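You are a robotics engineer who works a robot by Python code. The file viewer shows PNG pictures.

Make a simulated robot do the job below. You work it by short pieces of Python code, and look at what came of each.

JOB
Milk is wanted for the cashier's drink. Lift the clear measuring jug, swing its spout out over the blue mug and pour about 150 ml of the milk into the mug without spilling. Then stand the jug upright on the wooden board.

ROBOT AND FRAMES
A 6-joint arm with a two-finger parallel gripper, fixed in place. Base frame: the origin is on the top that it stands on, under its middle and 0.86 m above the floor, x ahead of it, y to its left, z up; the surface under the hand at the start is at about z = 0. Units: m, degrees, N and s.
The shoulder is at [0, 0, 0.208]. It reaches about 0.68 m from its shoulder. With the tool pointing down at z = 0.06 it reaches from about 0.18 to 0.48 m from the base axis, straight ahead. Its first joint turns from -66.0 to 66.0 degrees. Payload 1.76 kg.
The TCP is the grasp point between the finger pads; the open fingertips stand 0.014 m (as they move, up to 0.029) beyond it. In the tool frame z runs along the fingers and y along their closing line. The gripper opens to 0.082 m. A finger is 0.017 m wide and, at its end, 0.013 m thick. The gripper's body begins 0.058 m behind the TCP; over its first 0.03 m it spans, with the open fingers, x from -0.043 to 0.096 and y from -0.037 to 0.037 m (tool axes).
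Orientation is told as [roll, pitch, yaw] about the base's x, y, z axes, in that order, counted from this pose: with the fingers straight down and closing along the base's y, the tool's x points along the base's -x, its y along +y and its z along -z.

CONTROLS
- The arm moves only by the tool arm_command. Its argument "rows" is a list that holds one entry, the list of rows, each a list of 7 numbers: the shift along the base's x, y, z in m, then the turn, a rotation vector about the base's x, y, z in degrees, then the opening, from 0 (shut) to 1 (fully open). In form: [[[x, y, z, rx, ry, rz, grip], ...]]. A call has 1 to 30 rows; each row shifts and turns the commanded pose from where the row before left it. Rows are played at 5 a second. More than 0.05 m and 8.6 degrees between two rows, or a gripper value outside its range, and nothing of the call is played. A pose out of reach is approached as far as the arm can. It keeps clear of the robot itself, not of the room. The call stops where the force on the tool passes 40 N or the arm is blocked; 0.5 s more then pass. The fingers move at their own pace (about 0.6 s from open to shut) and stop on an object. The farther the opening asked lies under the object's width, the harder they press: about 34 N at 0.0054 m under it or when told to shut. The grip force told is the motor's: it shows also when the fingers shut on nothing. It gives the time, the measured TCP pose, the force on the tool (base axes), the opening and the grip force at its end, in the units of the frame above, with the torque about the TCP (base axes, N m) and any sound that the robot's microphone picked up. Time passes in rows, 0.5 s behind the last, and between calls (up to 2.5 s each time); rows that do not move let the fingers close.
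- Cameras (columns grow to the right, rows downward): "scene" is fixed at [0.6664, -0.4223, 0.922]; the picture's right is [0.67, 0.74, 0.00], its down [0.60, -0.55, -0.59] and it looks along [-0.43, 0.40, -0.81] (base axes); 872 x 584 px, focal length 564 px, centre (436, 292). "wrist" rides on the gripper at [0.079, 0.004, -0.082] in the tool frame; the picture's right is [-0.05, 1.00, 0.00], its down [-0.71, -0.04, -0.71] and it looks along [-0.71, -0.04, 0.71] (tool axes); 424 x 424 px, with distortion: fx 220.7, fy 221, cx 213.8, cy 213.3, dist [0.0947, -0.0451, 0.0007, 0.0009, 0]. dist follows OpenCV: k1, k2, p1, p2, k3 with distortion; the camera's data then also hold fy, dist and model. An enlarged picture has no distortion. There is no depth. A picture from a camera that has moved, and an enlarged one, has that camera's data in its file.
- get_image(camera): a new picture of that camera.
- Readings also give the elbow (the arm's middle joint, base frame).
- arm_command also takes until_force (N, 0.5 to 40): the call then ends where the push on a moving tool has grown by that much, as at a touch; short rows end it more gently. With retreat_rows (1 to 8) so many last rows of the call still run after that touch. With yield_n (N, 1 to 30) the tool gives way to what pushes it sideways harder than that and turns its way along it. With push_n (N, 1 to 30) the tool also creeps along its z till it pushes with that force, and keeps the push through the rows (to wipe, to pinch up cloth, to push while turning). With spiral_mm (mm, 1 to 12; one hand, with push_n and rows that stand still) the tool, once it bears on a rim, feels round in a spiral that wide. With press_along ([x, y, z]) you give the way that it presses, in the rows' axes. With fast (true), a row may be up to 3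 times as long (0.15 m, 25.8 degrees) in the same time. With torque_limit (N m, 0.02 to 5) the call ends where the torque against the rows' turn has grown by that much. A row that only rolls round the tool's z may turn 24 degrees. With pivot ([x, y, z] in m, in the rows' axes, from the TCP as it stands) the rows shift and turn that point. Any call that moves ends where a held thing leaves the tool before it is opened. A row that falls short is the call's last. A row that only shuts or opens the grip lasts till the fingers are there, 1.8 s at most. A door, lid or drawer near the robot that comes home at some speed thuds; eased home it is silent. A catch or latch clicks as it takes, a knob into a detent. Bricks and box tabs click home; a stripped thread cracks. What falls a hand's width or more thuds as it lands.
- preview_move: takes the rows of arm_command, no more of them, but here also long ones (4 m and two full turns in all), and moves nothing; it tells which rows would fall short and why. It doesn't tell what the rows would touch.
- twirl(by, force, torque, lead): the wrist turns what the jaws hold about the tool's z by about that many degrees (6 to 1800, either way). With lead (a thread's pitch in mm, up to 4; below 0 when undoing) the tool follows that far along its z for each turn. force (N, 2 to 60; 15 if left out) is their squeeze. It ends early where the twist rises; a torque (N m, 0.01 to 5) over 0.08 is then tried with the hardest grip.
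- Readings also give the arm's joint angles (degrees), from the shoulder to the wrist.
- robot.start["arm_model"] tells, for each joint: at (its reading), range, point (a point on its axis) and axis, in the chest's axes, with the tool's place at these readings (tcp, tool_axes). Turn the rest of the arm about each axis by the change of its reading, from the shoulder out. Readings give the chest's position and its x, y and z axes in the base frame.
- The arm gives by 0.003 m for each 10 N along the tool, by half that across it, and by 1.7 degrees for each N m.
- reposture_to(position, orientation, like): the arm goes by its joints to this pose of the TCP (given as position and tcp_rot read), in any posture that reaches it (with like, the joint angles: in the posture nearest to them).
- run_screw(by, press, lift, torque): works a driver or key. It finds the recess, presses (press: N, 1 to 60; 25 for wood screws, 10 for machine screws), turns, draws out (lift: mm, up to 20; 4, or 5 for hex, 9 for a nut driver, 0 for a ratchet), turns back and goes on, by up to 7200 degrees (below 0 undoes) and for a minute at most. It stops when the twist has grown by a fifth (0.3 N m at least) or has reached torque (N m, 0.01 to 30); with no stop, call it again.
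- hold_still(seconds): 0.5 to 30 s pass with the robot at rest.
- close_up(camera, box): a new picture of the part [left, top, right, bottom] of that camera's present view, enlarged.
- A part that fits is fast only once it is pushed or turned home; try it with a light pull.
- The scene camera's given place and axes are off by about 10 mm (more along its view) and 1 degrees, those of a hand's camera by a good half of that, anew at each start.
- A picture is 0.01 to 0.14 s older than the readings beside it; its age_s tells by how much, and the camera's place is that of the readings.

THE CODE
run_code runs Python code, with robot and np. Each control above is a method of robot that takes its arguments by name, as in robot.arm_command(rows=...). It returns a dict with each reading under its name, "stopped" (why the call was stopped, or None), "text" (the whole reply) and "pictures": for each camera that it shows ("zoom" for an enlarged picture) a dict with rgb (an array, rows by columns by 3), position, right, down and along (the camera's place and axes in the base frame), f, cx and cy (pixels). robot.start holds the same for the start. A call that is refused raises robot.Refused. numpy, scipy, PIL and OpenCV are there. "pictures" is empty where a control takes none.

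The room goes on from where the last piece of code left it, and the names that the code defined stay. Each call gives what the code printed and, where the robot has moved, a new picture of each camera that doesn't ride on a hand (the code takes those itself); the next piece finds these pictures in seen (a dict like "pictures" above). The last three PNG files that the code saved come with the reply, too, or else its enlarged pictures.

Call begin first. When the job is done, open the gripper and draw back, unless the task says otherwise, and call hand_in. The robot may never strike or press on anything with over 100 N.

Request:
begin()

```text
The code runs in /workdir/runs/start0.
clock: 0.0
position: [0.1906, 0.1498, 0.33]
tcp_rot: [0.1, -0.1, 0.1]
contact_force: [0.4, 0.3, -0.8]
moment: [-0.02, 0.03, 0.01]
gripper_width: 0.0817
gripper_force: 0.1
joint angles: [-37.9, -4.5, 0.0, 80.2, 0.2, 104.2, 37.7]
elbow: [0.01, 0.0034, 0.4398]
chest position: [0.0005, -0.0005, 0.208]
chest axes: [[1.0, 0.0004, 0.0], [-0.0004, 1.0, 0.0], [0.0, 0.0, 1.0]]
at 0 s; pictures: scene
```

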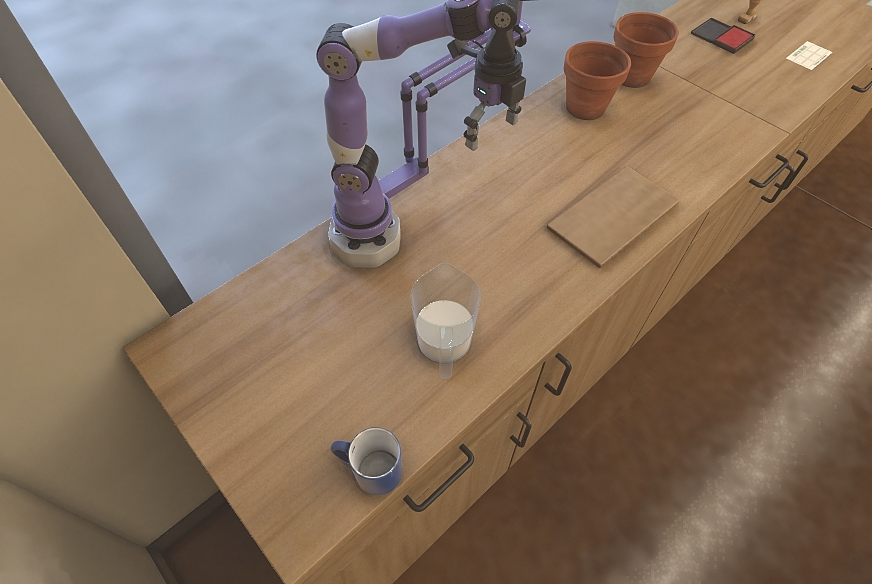

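```python
import json
print({k:v for k,v in robot.start.items() if k not in('pictures',)})
for k,v in robot.start['pictures'].items(): print(k,{a:b for a,b in v.items() if a!='rgb'})
from PIL import Image
def save(p,name): Image.fromarray(p['rgb']).save(name)
r=robot.close_up(camera='scene',box=[380,250,520,390]); zj=r['pictures']['zoom']; save(zj,'a.png'); print({a:b for a,b in zj.items() if a!='rgb'}, zj['rgb'].shape)
r=robot.close_up(camera='scene',box=[310,400,430,520]); zm=r['pictures']['zoom']; save(zm,'b.png')
r=robot.get_image(camera='wrist'); w=r['pictures']['wrist']; save(w,'c.png');print({a:b for a,b in w.items() if a!='rgb'})
```

```text
{'stopped': None, 'text': 'clock: 0.0\nposition: [0.1906, 0.1498, 0.33]\ntcp_rot: [0.1, -0.1, 0.1]\ncontact_force: [0.4, 0.3, -0.8]\nmoment: [-0.02, 0.03, 0.01]\ngripper_width: 0.0817\ngripper_force: 0.1\njoint angles: [-37.9, -4.5, 0.0, 80.2, 0.2, 104.2, 37.7]\nelbow: [0.01, 0.0034, 0.4398]\nchest position: [0.0005, -0.0005, 0.208]\nchest axes: [[1.0, 0.0004, 0.0], [-0.0004, 1.0, 0.0], [0.0, 0.0, 1.0]]', 'clock': 0.0, 'position': [0.1906, 0.1498, 0.33], 'tcp_rot': [0.1, -0.1, 0.1], 'contact_force': [0.4, 0.3, -0.8], 'moment': [-0.02, 0.03, 0.01], 'gripper_width': 0.0817, 'gripper_force': 0.1, 'joint angles': [-37.9, -4.5, 0.0, 80.2, 0.2, 104.2, 37.7], 'elbow': [0.01, 0.0034, 0.4398], 'chest position': [0.0005, -0.0005, 0.208], 'chest axes': [[1.0, 0.0004, 0.0], [-0.0004, 1.0, 0.0], [0.0, 0.0, 1.0]], 'arm_model': {'at': [-37.94, -4.52, 0.0, 80.22, 0.23, 104.18, 37.67], 'range': [[-64.0, 64.0], [-84.0, 118.0], [0.0, 0.0], [2.0, 147.0], [-84.0, 84.0], [-115.0, 115.0], [-172.0, 172.0]], 'point': [[0.0, 0.0, -0.108], [0.0, 0.0, 0.0], [-0.0043, -0.0033, 0.0689], [0.0052, 0.004, 0.2316], [0.1517, 0.1182, 0.3046], [0.1912, 0.1488,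 0.3173], [0.1913, 0.1489, 0.2563]], 'axis': [[0.0, 0.0, -1.0], [-0.6148, 0.7887, 0.0], [0.0, 0.0, 0.0], [-0.6148, 0.7887, 0.0], [0.1948, 0.1519, -0.969], [-0.6117, 0.7911, 0.001], [0.0011, 0.0021, -1.0]], 'slides': [False, False, False, False, False, False, False], 'tcp': [0.1914, 0.1492, 0.1229], 'tool_axes': [[-1.0, -0.0007, -0.0011], [-0.0007, 1.0, 0.0021], [0.0011, 0.0021, -1.0]]}}
scene {'position': array([ 0.6664, -0.4223,  0.922 ]), 'right': array([0.6749, 0.7379, 0.    ]), 'down': array([ 0.5975, -0.5465, -0.5868]), 'along': array([-0.433 ,  0.396 , -0.8097]), 'f': 563.9, 'cx': 436.0, 'cy': 292.0, 'age_s': 0.023}
wrist {'position': array([0.1125, 0.1531, 0.4121]), 'right': array([5.250e-02, 9.986e-01, 5.000e-04]), 'down': array([ 0.7056, -0.0375,  0.7075]), 'along': array([ 0.7066, -0.0368, -0.7067]), 'f': 220.7, 'cx': 213.8, 'cy': 213.3, 'fy': 221.0, 'dist': array([ 0.0947, -0.0451,  0.0007,  0.0009,  0.    ]), 'model': 'radial', 'age_s': 0.026}
{'position': array([ 0.6664, -0.4223,  0.922 ]), 'right': array([0.6749, 0.7379, 0.    ]), 'down': array([ 0.5975, -0.5465, -0.5868]), 'along': array([-0.433 ,  0.396 , -0.8097]), 'f': 2352.4, 'cx': 377.6, 'cy': 175.2, 'age_s': 0.023} (584, 872, 3)
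{'position': array([0.1125, 0.1531, 0.4121]), 'right': array([5.250e-02, 9.986e-01, 5.000e-04]), 'down': array([ 0.7056, -0.0375,  0.7075]), 'along': array([ 0.7066, -0.0368, -0.7067]), 'f': 220.7, 'cx': 213.8, 'cy': 213.3, 'fy': 221.0, 'dist': array([ 0.0947, -0.0451,  0.0007,  0.0009,  0.    ]), 'model': 'radial', 'age_s': 0.026}
at 0 s; pictures: a.png, b.png, c.png
```

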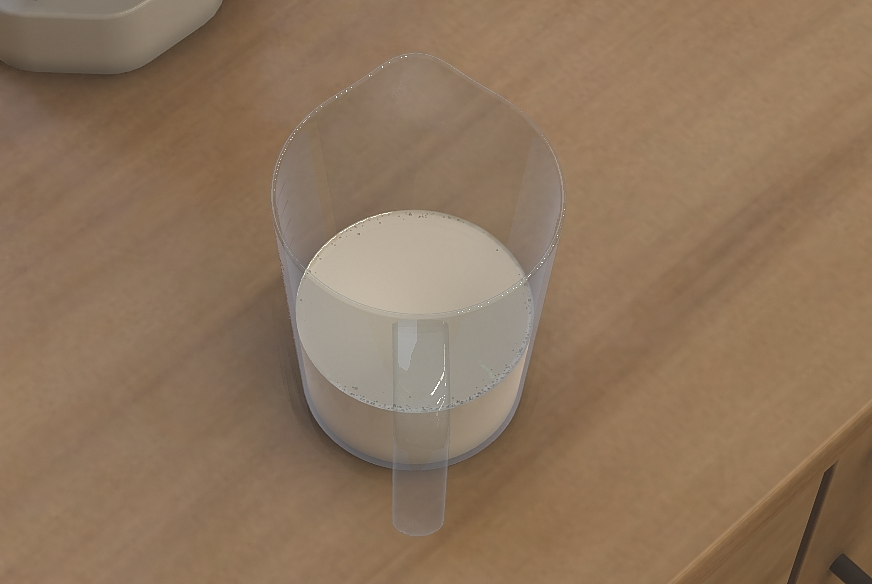

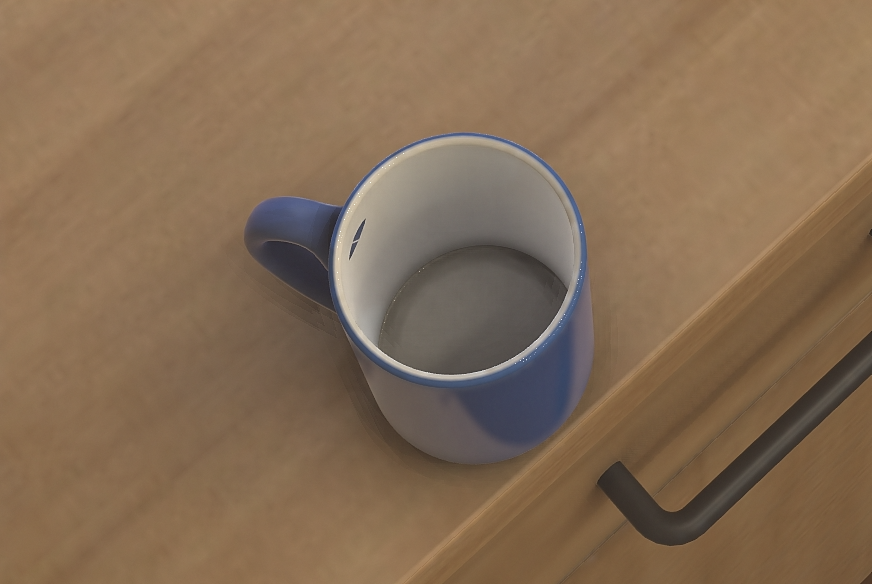

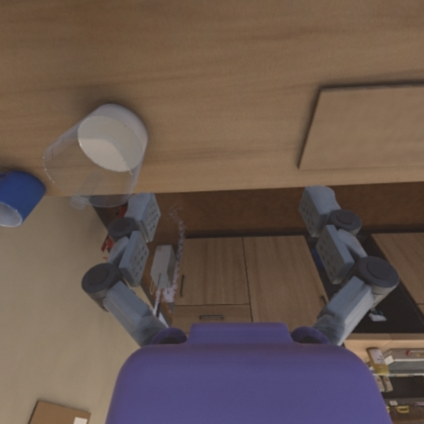

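```python
import cv2
from scipy.spatial.transform import Rotation as Rot
np.set_printoptions(precision=4,suppress=True)
def ray(p,u,v):
    if 'dist' in p and p['dist'] is not None and np.any(p['dist']):
        K=np.array([[p['f'],0,p['cx']],[0,p.get('fy',p['f']),p['cy']],[0,0,1]])
        x,y=cv2.undistortPoints(np.array([[[u,v]]],float),K,np.array(p['dist']))[0,0]
    else:
        x=(u-p['cx'])/p['f']; y=(v-p['cy'])/p.get('fy',p['f'])
    d=np.array(p['along'])+x*np.array(p['right'])+y*np.array(p['down'])
    return np.array(p['position']),d/np.linalg.norm(d)
def hit(p,u,v,z=0):
    o,d=ray(p,u,v); return o+d*(z-o[2])/d[2]
def proj(p,X):
    X=np.atleast_2d(X)-p['position']
    c=np.stack([X@p['right'],X@p['down'],X@p['along']],1)
    x=c[:,0]/c[:,2];y=c[:,1]/c[:,2]
    if 'dist' in p and p['dist'] is not None:
        k1,k2,p1,p2,k3=p['dist'];r2=x*x+y*y;s=1+k1*r2+k2*r2**2+k3*r2**3
        x,y=x*s+2*p1*x*y+p2*(r2+2*x*x),y*s+p1*(r2+2*y*y)+2*p2*x*y
    return np.stack([x*p['f']+p['cx'],y*p.get('fy',p['f'])+p['cy']],1)
def tri(*obs):
    A=np.zeros((3,3));b=np.zeros(3)
    for p,u,v in obs:
        o,d=ray(p,u,v);M=np.eye(3)-np.outer(d,d);A+=M;b+=M@o
    X=np.linalg.solve(A,b)
    return X,[float(np.linalg.norm(np.cross(X-ray(p,u,v)[0],ray(p,u,v)[1]))) for p,u,v in obs]
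S=robot.start['pictures']['scene']
print('jug base front',hit(zj,415,470), 'left',hit(zj,305,385),'right',hit(zj,524,385))
for z in (0.1,0.12,0.14,0.16):
    print(z,hit(zj,272,195,z),hit(zj,565,205,z),hit(zj,418,315,z),hit(zj,415,52,z))
print('mug',hit(zm,480,465))
for z in (.08,.09,.1):
    print(z,hit(zm,329,270,z),hit(zm,587,250,z),hit(zm,460,132,z),hit(zm,450,388,z))
print('board',[hit(S,*q,0.01) for q in [(548,225),(629,166),(679,201),(600,264)]])
print('table',[hit(S,*q,0) for q in [(125,347),(290,575),(540,365),(787,134),(330,220)]])
r=robot.close_up(camera='wrist',box=[20,90,170,240]); zw=r['pictures']['zoom']; save(zw,'a.png')
r=robot.close_up(camera='scene',box=[300,0,560,280]); zr=r['pictures']['zoom']; save(zr,'b.png')
```

```text
jug base front [ 0.3038 -0.0682  0.    ] left [ 0.238  -0.0752  0.    ] right [ 0.3052 -0.0018  0.    ]
0.1 [ 0.204  -0.0608  0.1   ] [0.2925 0.0282 0.1   ] [ 0.2908 -0.0562  0.1   ] [0.1878 0.0382 0.1   ]
0.12 [ 0.2152 -0.0696  0.12  ] [0.3016 0.0173 0.12  ] [ 0.3    -0.0651  0.12  ] [0.1994 0.027  0.12  ]
0.14 [ 0.2265 -0.0784  0.14  ] [0.3107 0.0063 0.14  ] [ 0.3091 -0.074   0.14  ] [0.2111 0.0158 0.14  ]
0.16 [ 0.2377 -0.0872  0.16  ] [ 0.3198 -0.0047  0.16  ] [ 0.3182 -0.0829  0.16  ] [0.2227 0.0045 0.16  ]
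mug [ 0.4087 -0.3102  0.    ]
0.08 [ 0.3527 -0.3171  0.08  ] [ 0.4023 -0.2533  0.08  ] [ 0.3448 -0.2583  0.08  ] [ 0.407  -0.3121  0.08  ]
0.09 [ 0.3564 -0.3183  0.09  ] [ 0.4054 -0.2553  0.09  ] [ 0.3487 -0.2602  0.09  ] [ 0.4101 -0.3135  0.09  ]
0.1 [ 0.3601 -0.3196  0.1   ] [ 0.4086 -0.2573  0.1   ] [ 0.3525 -0.2621  0.1   ] [ 0.4131 -0.3148  0.1   ]
board [array([0.2105, 0.3264, 0.01  ]), array([0.2155, 0.6135, 0.01  ]), array([0.3621, 0.6009, 0.01  ]), array([0.3552, 0.3228, 0.01  ])]
table [array([-0.128 , -0.4906,  0.    ]), array([ 0.4093, -0.4802,  0.    ]), array([ 0.4257,  0.058 , -0.    ]), array([0.4088, 1.0186, 0.    ]), array([-0.1319, -0.0119,  0.    ])]
at 0 s; pictures: a.png, b.png
```

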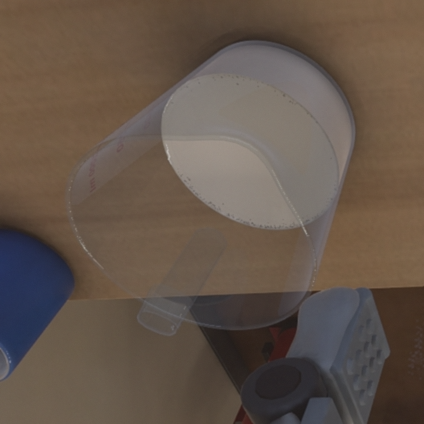

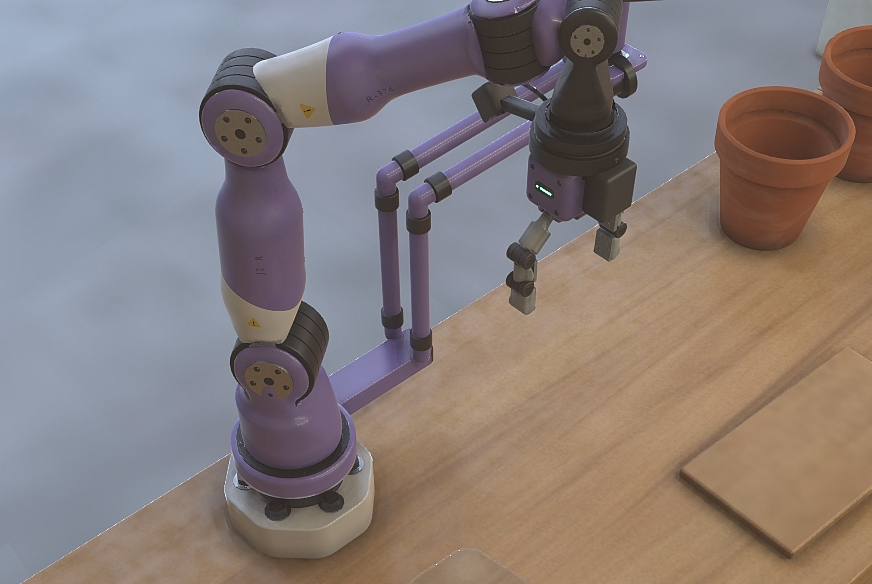

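```python
from scipy.optimize import least_squares
AM=robot.start['arm_model']; CH=np.array([0.0005,-0.0005,0.208])
R0=np.diag([-1.,1,-1])
def rpy2R(r): return Rot.from_euler('xyz',r,degrees=True).as_matrix()@R0
def R2rpy(R): return Rot.from_matrix(R@R0.T).as_euler('xyz',degrees=True)
def rv(axis,deg): a=np.array(axis,float); return Rot.from_rotvec(a/np.linalg.norm(a)*np.radians(deg)).as_matrix()
IDX=[0,1,3,4,5,6]
AT=np.array(AM['at']);PT=np.array(AM['point']);AX=np.array(AM['axis']);RG=np.array(AM['range'])
def fk(q6,pts=False):
    R=np.eye(3);t=np.zeros(3);P=[]
    for q,i in zip(q6,IDX):
        P.append(R@PT[i]+t+CH)
        Ri=rv(AX[i],q-AT[i]); ti=PT[i]-Ri@PT[i]
        t=R@ti+t;R=R@Ri
    p=R@np.array(AM['tcp'])+t+CH; Rt=R@np.array(AM['tool_axes']).T
    return (p,Rt,P) if pts else (p,Rt)
def ik(p,R,q0=None):
    if q0 is None: q0=np.array([-np.degrees(np.arctan2(p[1],p[0])),20,80,0,80,0])
    lo,hi=RG[IDX,0],RG[IDX,1]
    def f(q):
        a,b=fk(q); return np.r_[(a-p)*1000,Rot.from_matrix(b@R.T).as_rotvec()*200]
    s=least_squares(f,np.clip(q0,lo+.1,hi-.1),bounds=(lo,hi))
    return s.x,np.linalg.norm(s.fun)
last=dict(robot.start); G=[1.0]
def pose(): return np.array(last['position']),rpy2R(last['tcp_rot'])
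def show(r):
    print('t',r['clock'],'p',r['position'],'rpy',r['tcp_rot'],'F',r['contact_force'],'M',r['moment'],'w',r['gripper_width'],r['gripper_force'],'q',r['joint angles'],'stop',r['stopped'])
def cmd(rows,**k):
    global last
    r=robot.arm_command(rows=[[[float(x) for x in row] for row in rows]],**k); last=r; return r
def mkrows(p0,Ra,p1,Rb,g,v=0.025,w=5,ease=True,nmin=1):
    dp=np.array(p1)-p0; dr=np.degrees(Rot.from_matrix(Rb@Ra.T).as_rotvec())
    n=max(nmin,int(np.ceil(max(np.linalg.norm(dp)/v,np.linalg.norm(dr)/w)*(1.57 if ease else 1))))
    s=np.linspace(0,1,n+1)
    if ease: s=(1-np.cos(np.pi*s))/2
    return [list(dp*d)+list(dr*d)+[g] for d in np.diff(s)]
def goto(p,R=None,g=None,v=0.03,w=7,ease=True,quiet=False,**k):
    p0,Ra=pose()
    if R is None: R=Ra
    if g is not None: G[0]=g
    rows=mkrows(p0,Ra,p,R,G[0],v,w,ease)
    for i in range(0,len(rows),30):
        r=cmd(rows[i:i+30],**k)
        if r['stopped']: break
    if not quiet: show(r)
    return r
def wr(name=None,box=None):
    if box is None: p=robot.get_image(camera='wrist')['pictures']['wrist']
    else: p=robot.close_up(camera='wrist',box=box)['pictures']['zoom']
    if name: save(p,name)
    return p
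def sc(name=None,box=None):
    if box is None: p=robot.get_image(camera='scene')['pictures']['scene']
    else: p=robot.close_up(camera='scene',box=box)['pictures']['zoom']
    if name: save(p,name)
    return p
for p,r in [([0.30,-0.03,0.25],[0,0,0]),([0.33,-0.02,0.22],[0,0,-90]),([0.35,0.0,0.2],[0,0,-135]),([0.27,-0.16,0.22],[0,0,45]),([0.33,-0.1,0.12],[0,0,-46]),([0.33,-0.1,0.12],[0,0,134])]:
    q,e=ik(np.array(p),rpy2R(r)); print(p,r,q.round(1),round(e,2))
# top-down grasp leaning
for yaw in (-46,):
  s=np.array([np.cos(np.radians(yaw)),np.sin(np.radians(yaw)),0]); ty=np.cross([0,0,1],s)
  for lean in (0,10,20,30,45,60):
    R=rv(ty,lean)@rpy2R([0,0,yaw]); q,e=ik(np.array([0.335,-0.105,0.11]),R); print(lean,R[:,2],q.round(1),round(e,2))
```

```text
[0.3, -0.03, 0.25] [0, 0, 0] [ 5.6  6.4 86.9 -0.  86.7 -5.6] 0.0
[0.33, -0.02, 0.22] [0, 0, -90] [ 3.4 13.9 84.3 -0.  81.8 86.6] 0.0
[0.35, 0.0, 0.2] [0, 0, -135] [ -0.1  19.3  81.6  -0.   79.1 135.1] 0.0
[0.27, -0.16, 0.22] [0, 0, 45] [ 30.6   9.6  89.9  -0.   80.5 -75.6] 0.0
[0.33, -0.1, 0.12] [0, 0, -46] [16.8 22.9 95.3 -0.  61.8 29.2] 0.0
[0.33, -0.1, 0.12] [0, 0, 134] [  16.8   22.9   95.3   -0.    61.8 -150.8] 0.0
0 [ 0.  0. -1.] [17.3 25.3 94.1 -0.  60.5 28.6] 0.0
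10 [-0.1206  0.1249 -0.9848] [ 21.7  33.   82.9 -13.9  72.7  37.3] 0.0
20 [-0.2376  0.246  -0.9397] [ 28.2  46.9  63.8 -63.4  83.5  80.2] 5.61
30 [-0.3473  0.3597 -0.866 ] [ 30.1  49.   64.4 -73.4  82.   88.2] 33.7
45 [-0.4912  0.5087 -0.7071] [ 20.7  60.7  46.   38.1 115.  -15.5] 24.71
60 [-0.6016  0.623  -0.5   ] [ 21.5  60.2  52.7  37.6 115.  -17.5] 65.98
at 0 s; pictures: none, as the robot has not moved
```

```python
goto([0.24,-0.03,0.28],rpy2R([0,0,0]))
wA=wr('a.png')
goto([0.23,-0.19,0.24],rpy2R([0,0,44]))
goto([0.23,-0.19,0.17],rpy2R([0,0,44]))
wB=wr('b.png')
print(proj(wB,[[0.33,-0.1,0.1],[0.27,-0.038,0]]))
```

```text
t 2.7 p [0.2394, -0.0291, 0.2833] rpy [0.1, 0.0, 0.1] F [-0.7, -0.5, -0.7] M [-0.03, 0.0, 0.05] w 0.0817 0.1 q [6.6, -7.8, 0.0, 95.1, 3.0, 92.7, -9.7] stop None
t 5.2 p [0.2315, -0.1915, 0.2374] rpy [0.0, 0.0, 43.8] F [-0.2, 0.0, 0.3] M [0.01, -0.01, -0.01] w 0.0817 0.1 q [39.6, 6.1, 0.0, 90.1, -0.4, 83.8, -83.0] stop None
t 6.4 p [0.2315, -0.1892, 0.1688] rpy [-0.1, -0.1, 44.2] F [0.1, -0.5, -0.9] M [0.0, -0.02, 0.02] w 0.0817 0.0 q [39.4, 8.2, 0.0, 103.4, -0.1, 68.4, -83.6] stop None
[[215.4188 250.0009]
 [274.1617 191.8137]]
at 6 s; pictures: scene, a.png, b.png
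```

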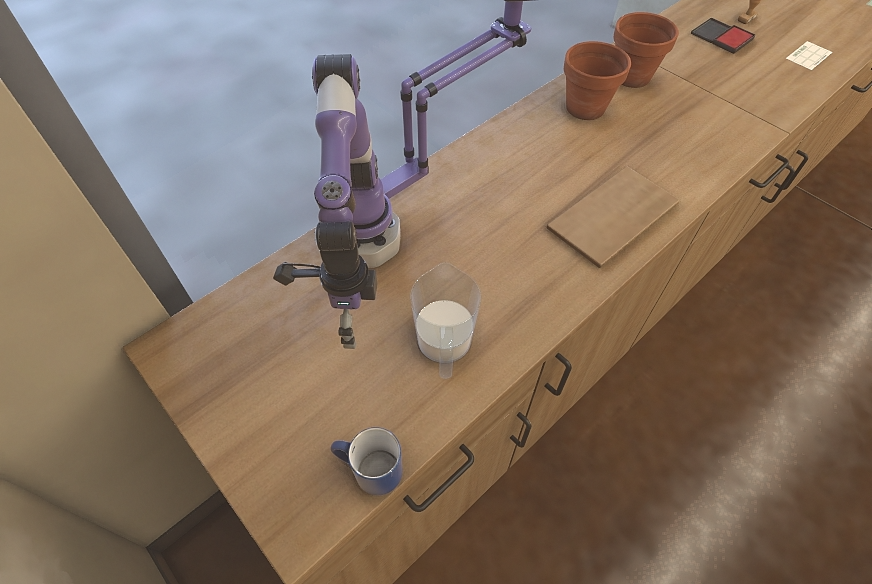

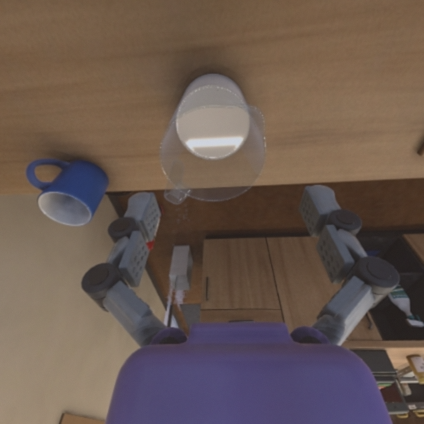

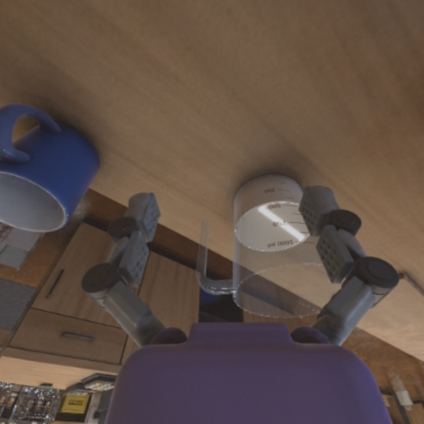

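```python
def save2(p,name,rot=True,k=2):
    im=Image.fromarray(p['rgb']); 
    if rot: im=im.rotate(180)
    im=im.resize((im.width*k,im.height*k),Image.BICUBIC); im.save(name)
zB=wr(None,[180,165,340,325]); save2(zB,'a.png')
zB2=wr(None,[185,205,275,305]); save2(zB2,'b.png')
zB3=wr(None,[230,170,310,260]); save2(zB3,'c.png')
print(zB['rgb'].shape)
```

```text
(424, 424, 3)
at 6 s; pictures: a.png, b.png, c.png
```

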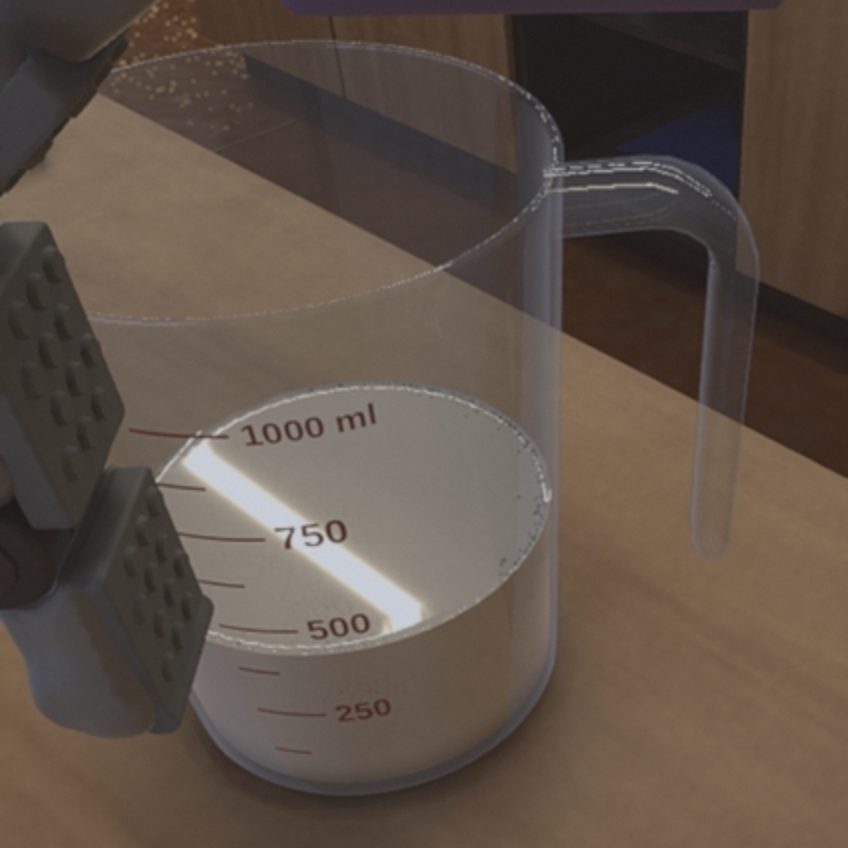

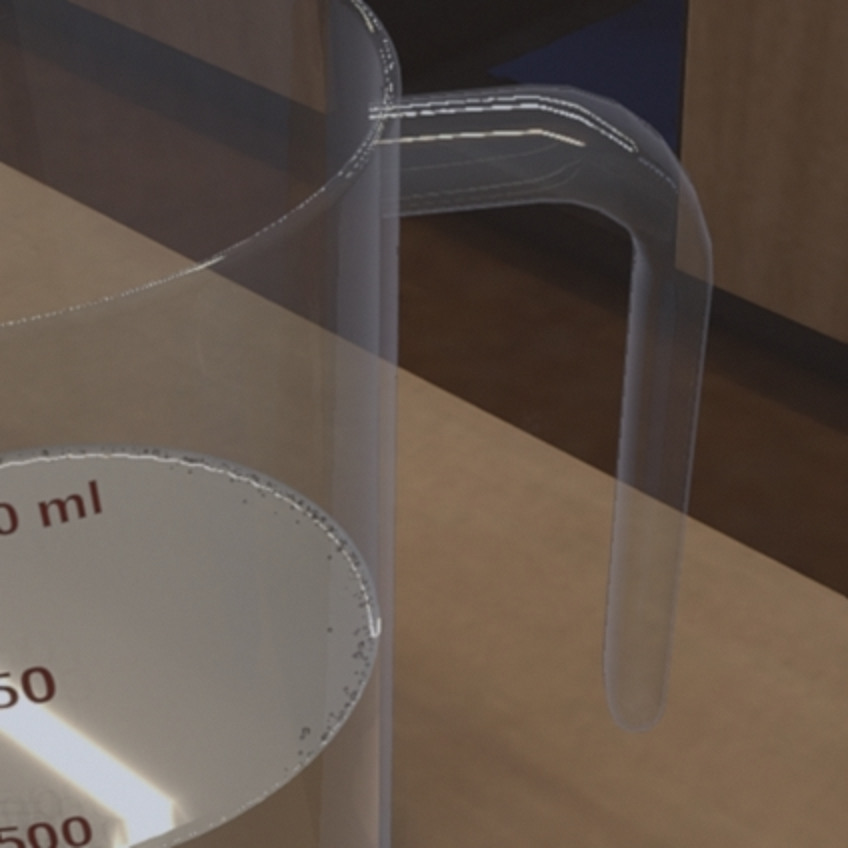

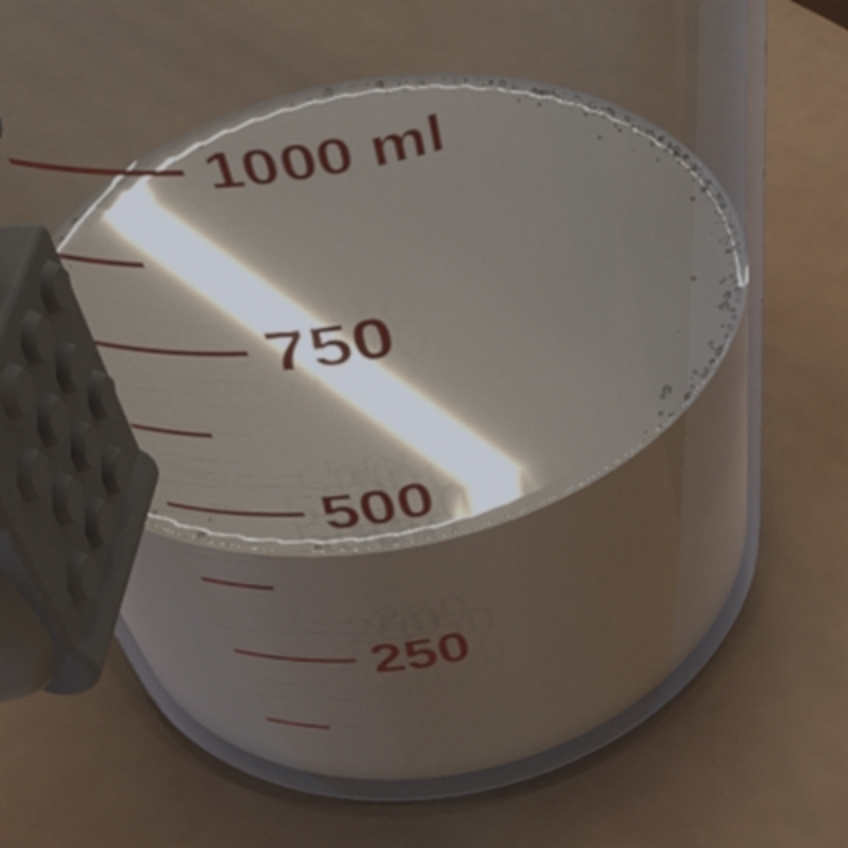

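```python
def boxof(p,X,m=12):
    uv=proj(p,X); lo=uv.min(0)-m; hi=uv.max(0)+m; c=(lo+hi)/2; h=(hi-lo).max()/2
    H,W=p['rgb'].shape[:2]
    c=np.clip(c,[h,h],[W-h,H-h])
    return [int(c[0]-h),int(c[1]-h),int(c[0]+h),int(c[1]+h)]
def cyl(c,r,z0,z1): 
    a=np.linspace(0,2*np.pi,16); return np.vstack([np.c_[c[0]+r*np.cos(a),c[1]+r*np.sin(a),np.full(16,z)] for z in (z0,z1)])
goto([0.31,-0.23,0.20],rpy2R([0,0,-36]))
wC=wr(); zC=wr(None,boxof(wC,cyl([0.381,-0.287],0.045,0,0.09),8)); save2(zC,'a.png')
G[0]=0.25; r=cmd([[0,0,0,0,0,0,0.25]]*3); show(r)
wD=wr(); save2(wD,'b.png',rot=False)
pD,RD=pose()
sD=sc('c.png',boxof(S,[pD+[0,0,0.09],pD-[0,0,0.04]],25))
```

```text
t 10.3 p [0.3083, -0.229, 0.2008] rpy [0.2, 0.0, -36.0] F [0.5, -0.5, 0.4] M [-0.01, -0.04, -0.02] w 0.0817 0.1 q [36.9, 29.0, 0.0, 67.3, -1.3, 83.7, 0.4] stop None
t 11.9 p [0.3093, -0.229, 0.2009] rpy [0.2, -0.1, -36.2] F [-0.4, 0.5, -0.8] M [0.0, -0.01, 0.0] w 0.0205 0.0 q [36.9, 29.0, 0.0, 67.1, -1.3, 83.8, 0.4] stop None
at 12 s; pictures: scene, a.png, b.png, c.png
```

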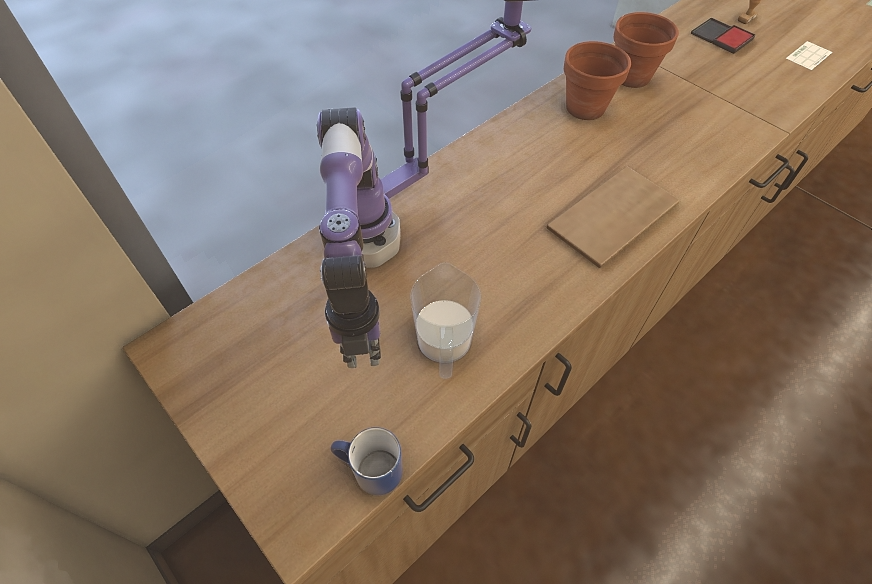

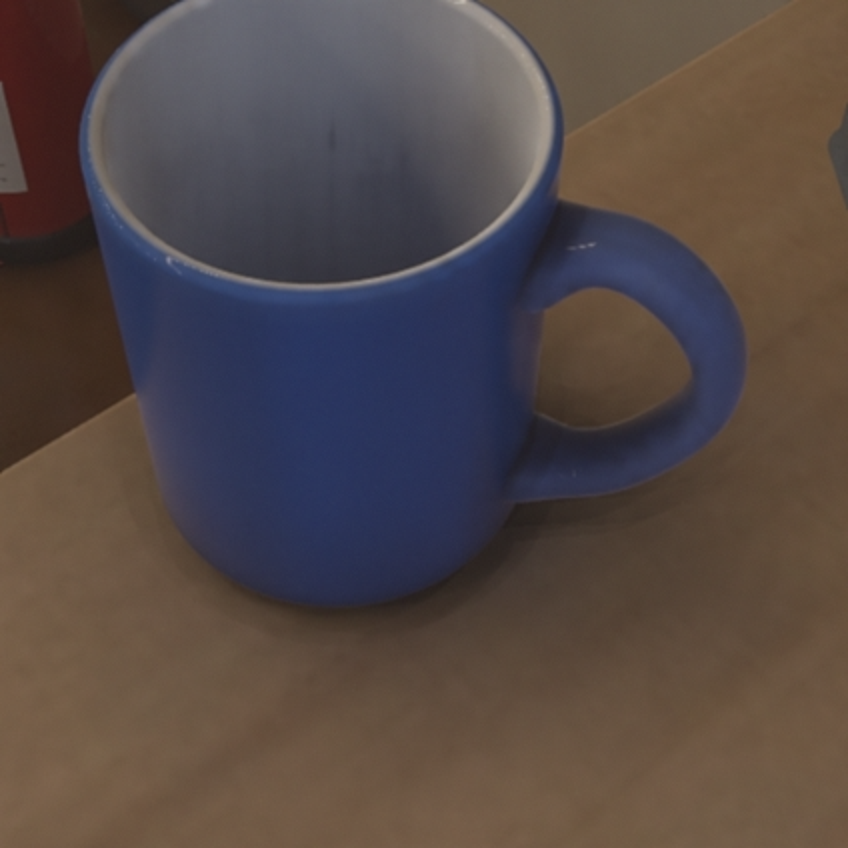

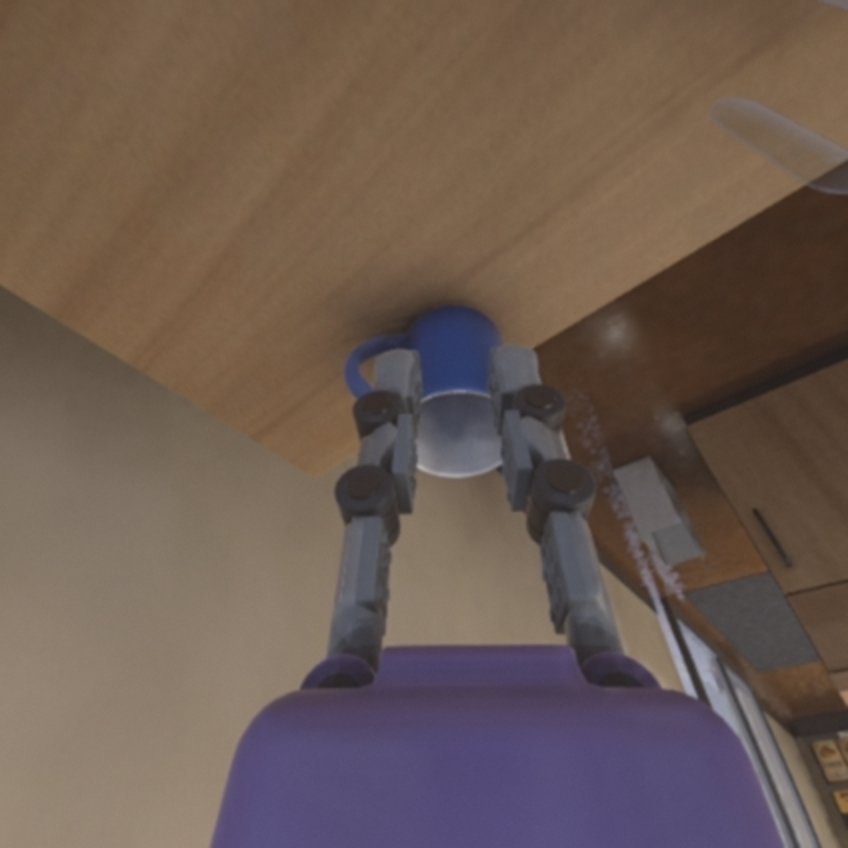

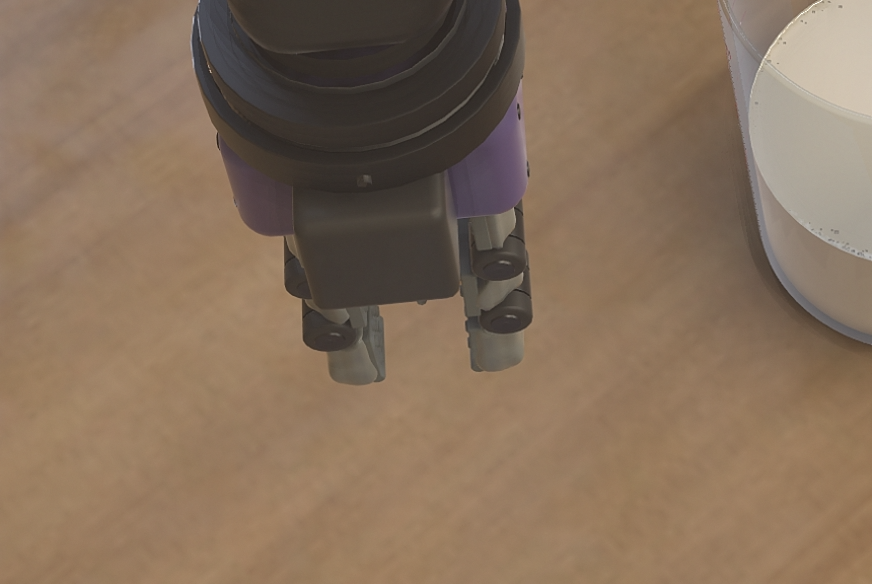

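```python
zD=wr(None,[160,160,310,310]); save2(zD,'a.png',rot=False)
goto([0.37,-0.22,0.20],rpy2R([0,0,-80]),g=1.0)
wE=wr(); zE=wr(None,boxof(wE,cyl([0.381,-0.287],0.045,0,0.095),10)); save2(zE,'b.png')
goto([0.37,-0.05,0.24],rpy2R([0,0,-136]))
goto([0.39,-0.035,0.17],rpy2R([0,0,-136]))
wF=wr(); zF=wr(None,boxof(wF,np.vstack([cyl([0.27,-0.038],0.06,0,0.14),[[0.345,-0.115,0.13]]]),6)); save2(zF,'c.png')
```

```text
t 14.3 p [0.3688, -0.2205, 0.2] rpy [-0.3, 0.4, -80.0] F [0.3, 0.5, 0.0] M [0.01, 0.01, 0.0] w 0.082 0.0 q [30.8, 46.7, 0.0, 38.3, 1.7, 95.5, 47.4] stop None
t 17.3 p [0.37, -0.0501, 0.2398] rpy [0.0, 0.2, -135.8] F [-0.4, 0.7, -0.7] M [-0.01, -0.02, -0.01] w 0.082 0.0 q [7.5, 26.1, 0.0, 62.6, 2.9, 91.2, 125.4] stop None
t 18.4 p [0.3901, -0.0348, 0.1694] rpy [-0.2, 0.0, -135.6] F [-0.2, 0.3, -0.3] M [0.02, -0.01, 0.01] w 0.082 0.1 q [5.2, 31.5, 0.0, 70.4, -0.2, 78.1, 130.7] stop None
at 19 s; pictures: scene, a.png, b.png, c.png
```

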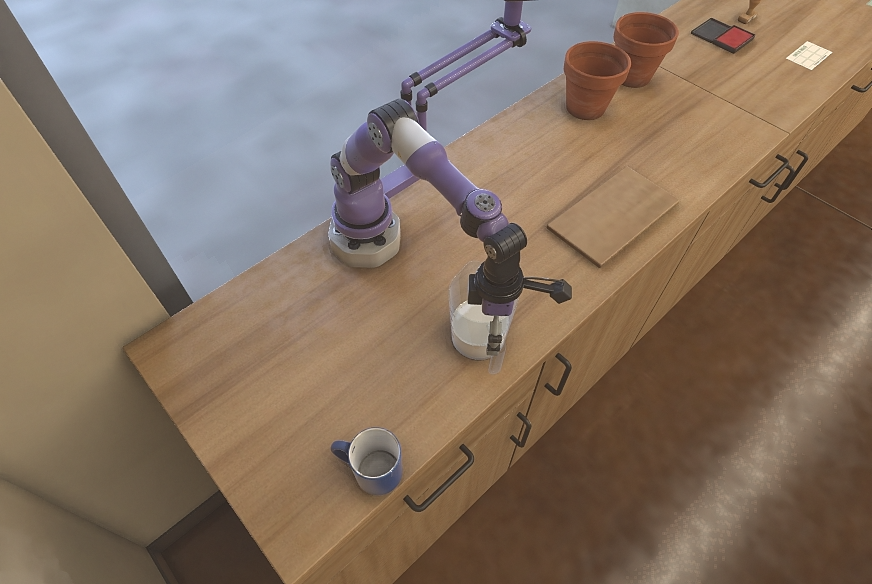

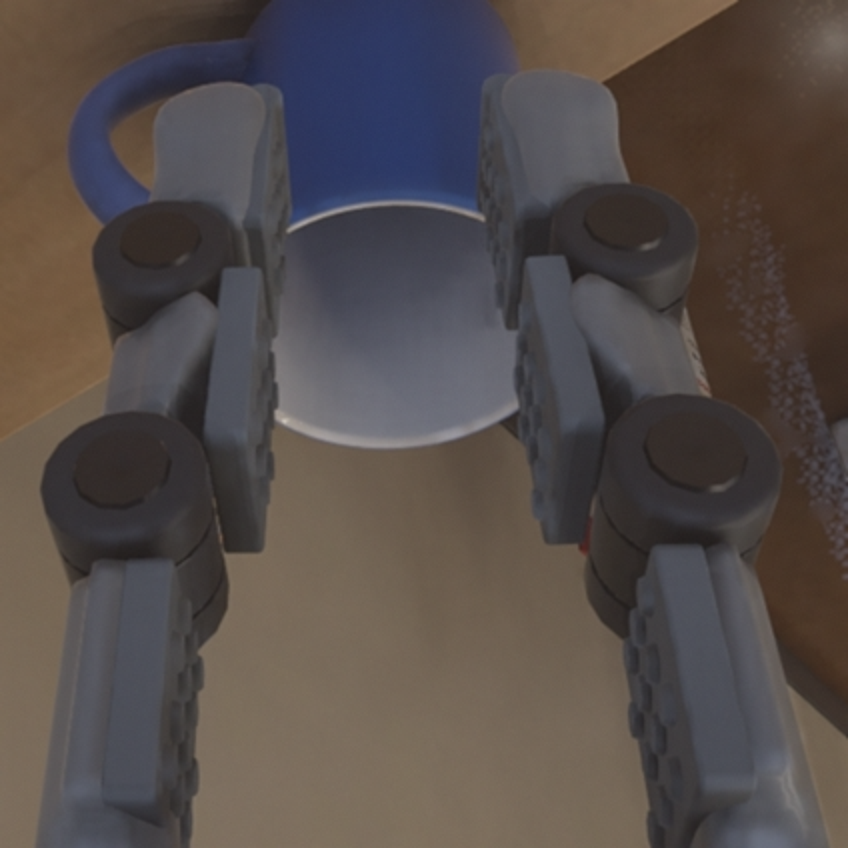

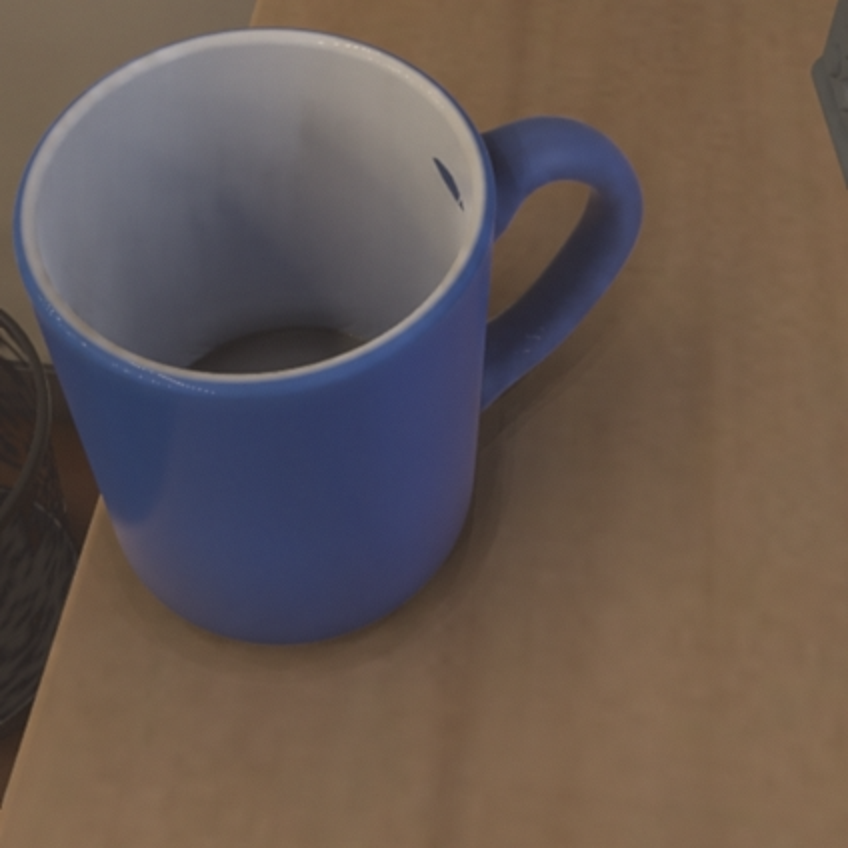

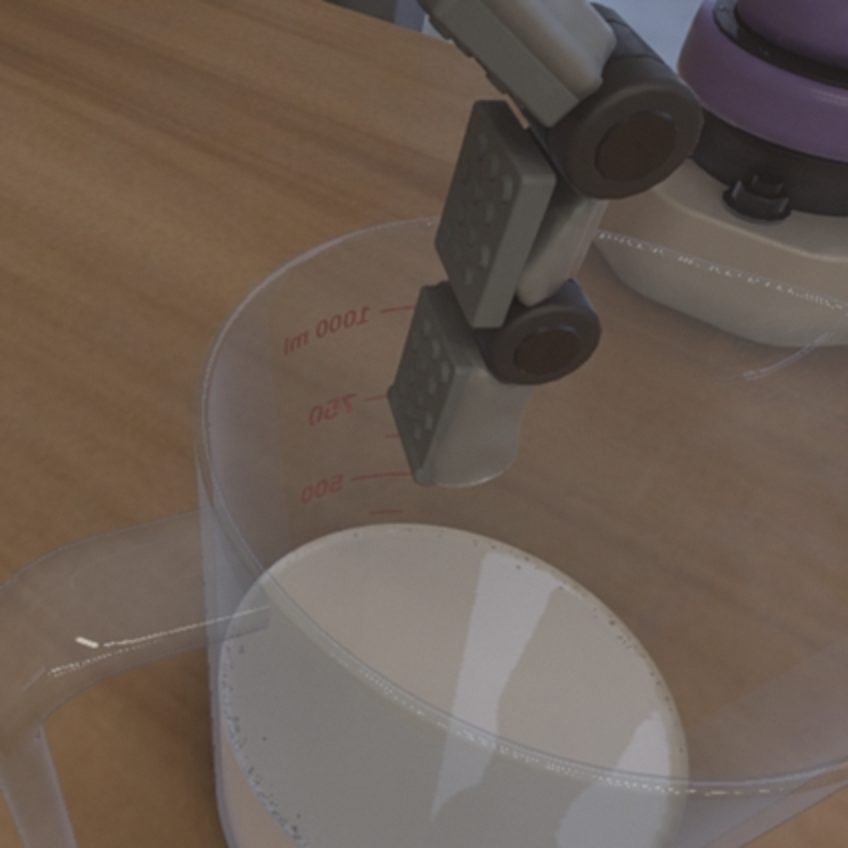

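```python
print(last['text'])
s1=sc('a.png',[400,240,560,400])
r=robot.hold_still(seconds=2); show(r); print(r['text'])
wG=wr(); save2(wG,'b.png')
zG=wr(None,boxof(wG,np.vstack([cyl([0.305,-0.005],0.065,0,0.15),[[0.38,-0.07,0.13]]]),6)); save2(zG,'c.png')
```

```text
clock: 18.4
position: [0.3901, -0.0348, 0.1694]
tcp_rot: [-0.2, 0.0, -135.6]
contact_force: [-0.2, 0.3, -0.3]
moment: [0.02, -0.01, 0.01]
gripper_width: 0.082
gripper_force: 0.1
joint angles: [5.2, 31.5, 0.0, 70.4, -0.2, 78.1, 130.7]
elbow: [0.1397, -0.0129, 0.3933]
joints allow a turn about the tool's z of: [40.0, -300.0]
chest position: [0.0005, -0.0005, 0.208]
chest axes: [[1.0, 0.0, 0.0], [0.0, 1.0, 0.0], [0.0, 0.0, 1.0]]
t 20.5 p [0.3901, -0.035, 0.1697] rpy [0.0, 0.1, -135.8] F [0.0, -0.2, -0.6] M [-0.02, 0.0, 0.03] w 0.082 0.1 q [5.2, 31.4, 0.0, 70.5, -0.3, 78.0, 130.8] stop None
clock: 20.5
position: [0.3901, -0.035, 0.1697]
tcp_rot: [0.0, 0.1, -135.8]
contact_force: [0.0, -0.2, -0.6]
mean force: [-0.23, -0.02, -0.18]
moment: [-0.02, 0.0, 0.03]
gripper_width: 0.082
gripper_force: 0.1
joint angles: [5.2, 31.4, 0.0, 70.5, -0.3, 78.0, 130.8]
elbow: [0.1397, -0.0129, 0.3933]
chest position: [0.0005, -0.0005, 0.208]
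chest axes: [[1.0, 0.0, 0.0], [0.0, 1.0, 0.0], [0.0, 0.0, 1.0]]
at 21 s; pictures: scene, a.png, b.png, c.png
```

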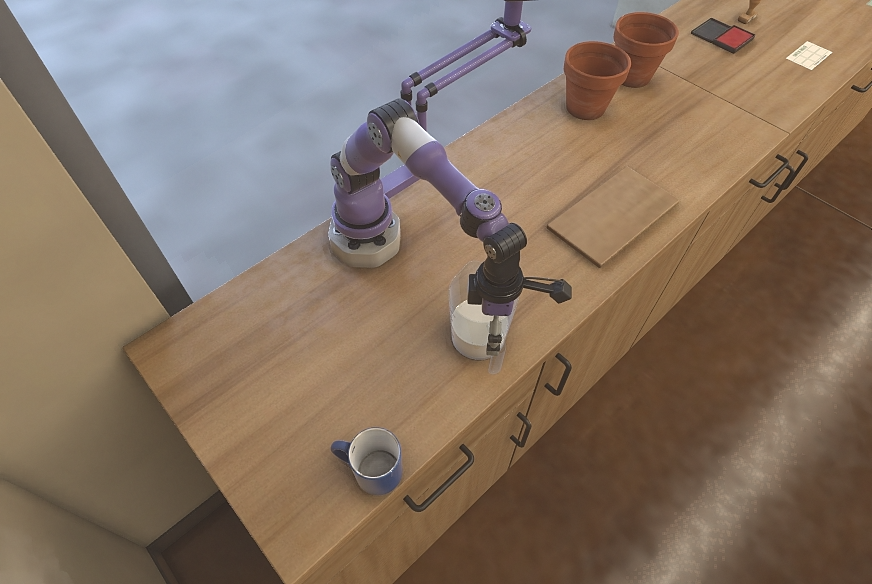

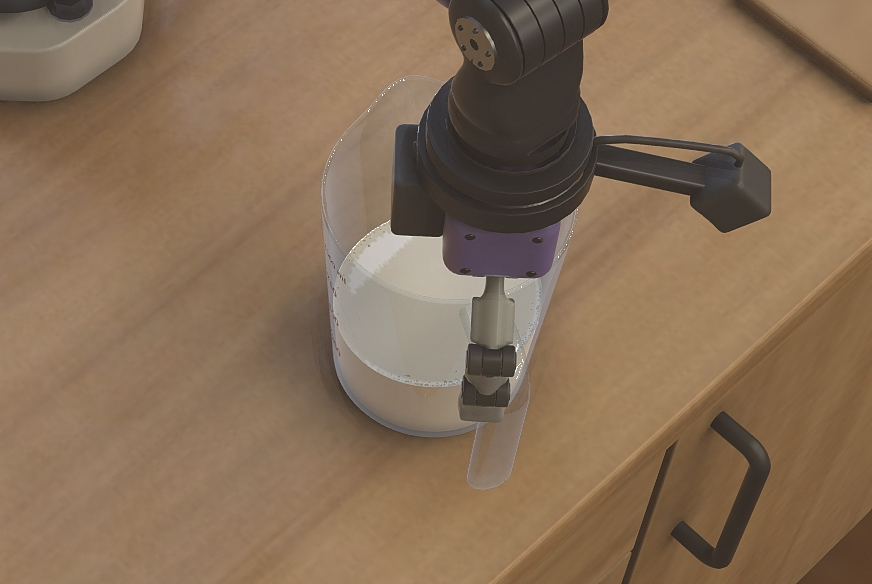

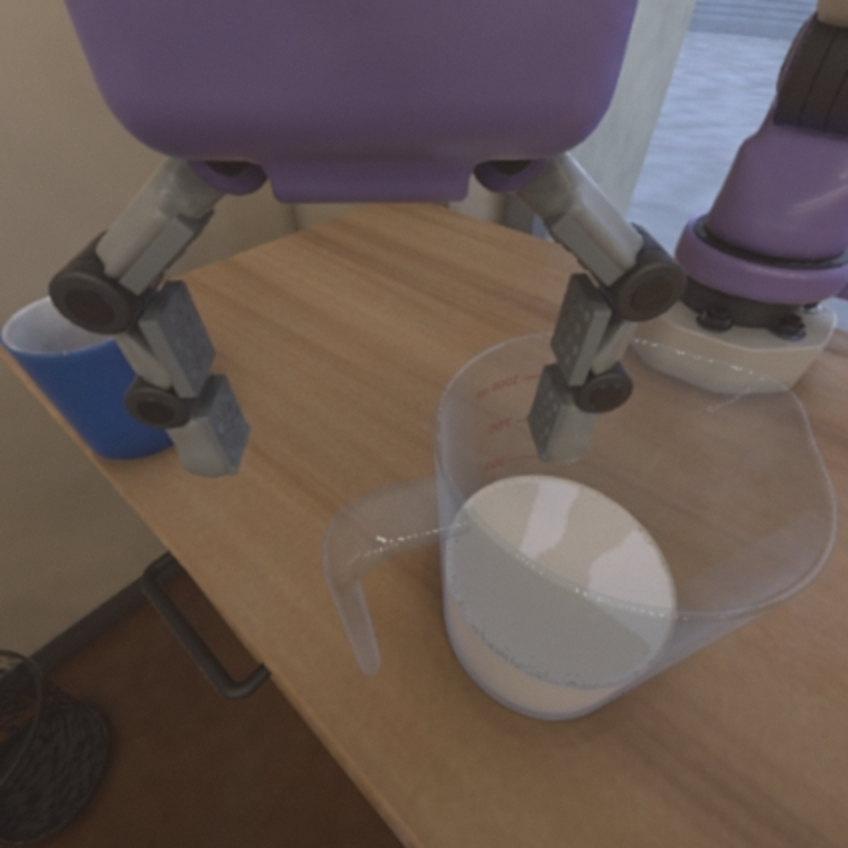

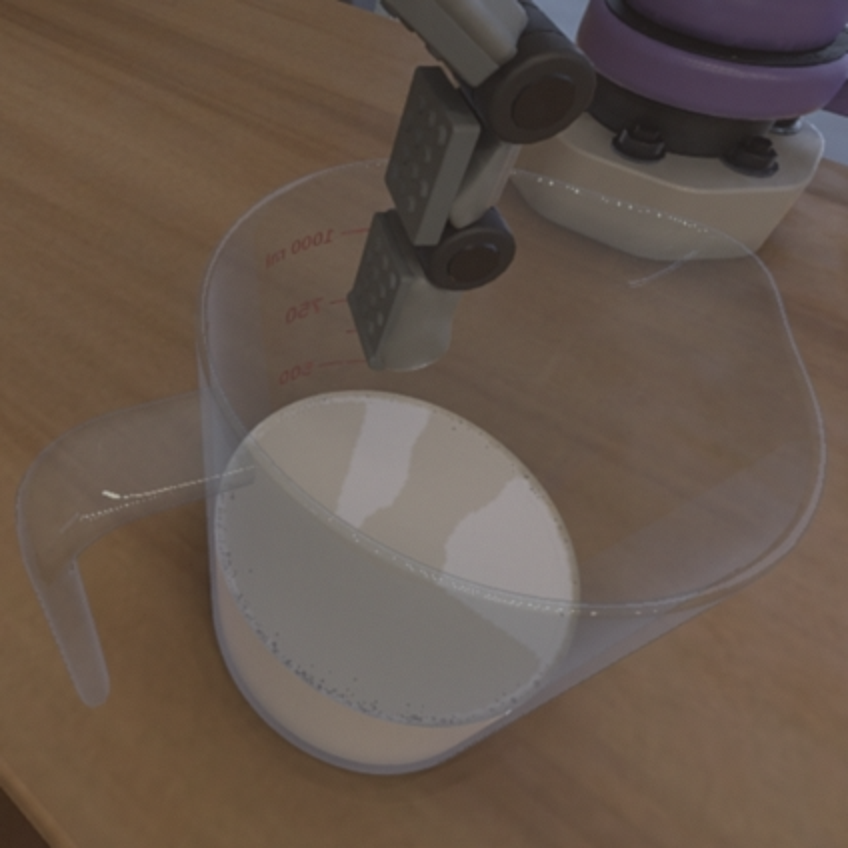

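```python
goto([0.39,-0.035,0.23],rpy2R([0,0,-136]),v=0.015)
r=robot.hold_still(seconds=10); show(r); print(r['mean force']); last=r
wH=wr(); zH=wr(None,boxof(wH,np.vstack([cyl([0.305,-0.012],0.065,0,0.15),[[0.385,-0.07,0.13]]]),6)); save2(zH,'a.png')
goto([0.27,-0.17,0.25],rpy2R([0,0,-30]))
goto([0.27,-0.17,0.23],rpy2R([0,0,50]))
wI=wr(); zI=wr(None,boxof(wI,np.vstack([cyl([0.305,-0.012],0.065,0,0.15),[[0.385,-0.07,0.13]]]),6)); save2(zI,'b.png')
sI=sc('c.png',[410,250,550,390])
```

```text
t 22.3 p [0.3907, -0.0346, 0.2301] rpy [0.1, 0.0, -136.3] F [0.1, -0.5, -0.3] M [-0.04, 0.01, -0.02] w 0.082 0.0 q [5.1, 31.9, 0.0, 55.8, 1.0, 92.2, 130.2] stop None
t 32.3 p [0.3908, -0.0347, 0.2299] rpy [0.1, 0.0, -136.3] F [-0.5, 0.2, -0.3] M [-0.02, 0.03, 0.01] w 0.082 0.1 q [5.1, 31.9, 0.0, 55.9, 0.9, 92.2, 130.3] stop None
[0.05, 0.01, 0.03]
t 37.2 p [0.27, -0.1701, 0.2501] rpy [0.1, -0.1, -30.2] F [0.1, 0.0, 0.0] M [-0.01, 0.02, 0.0] w 0.082 0.1 q [33.4, 11.0, 0.0, 81.2, -5.4, 87.7, 2.2] stop None
t 41.0 p [0.2688, -0.1704, 0.2305] rpy [0.2, 0.1, 50.1] F [-0.1, 0.0, -0.7] M [-0.02, 0.0, -0.01] w 0.082 0.0 q [32.6, 11.1, 0.0, 85.6, -0.6, 83.6, -82.2] stop None
at 41 s; pictures: scene, a.png, b.png, c.png
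```

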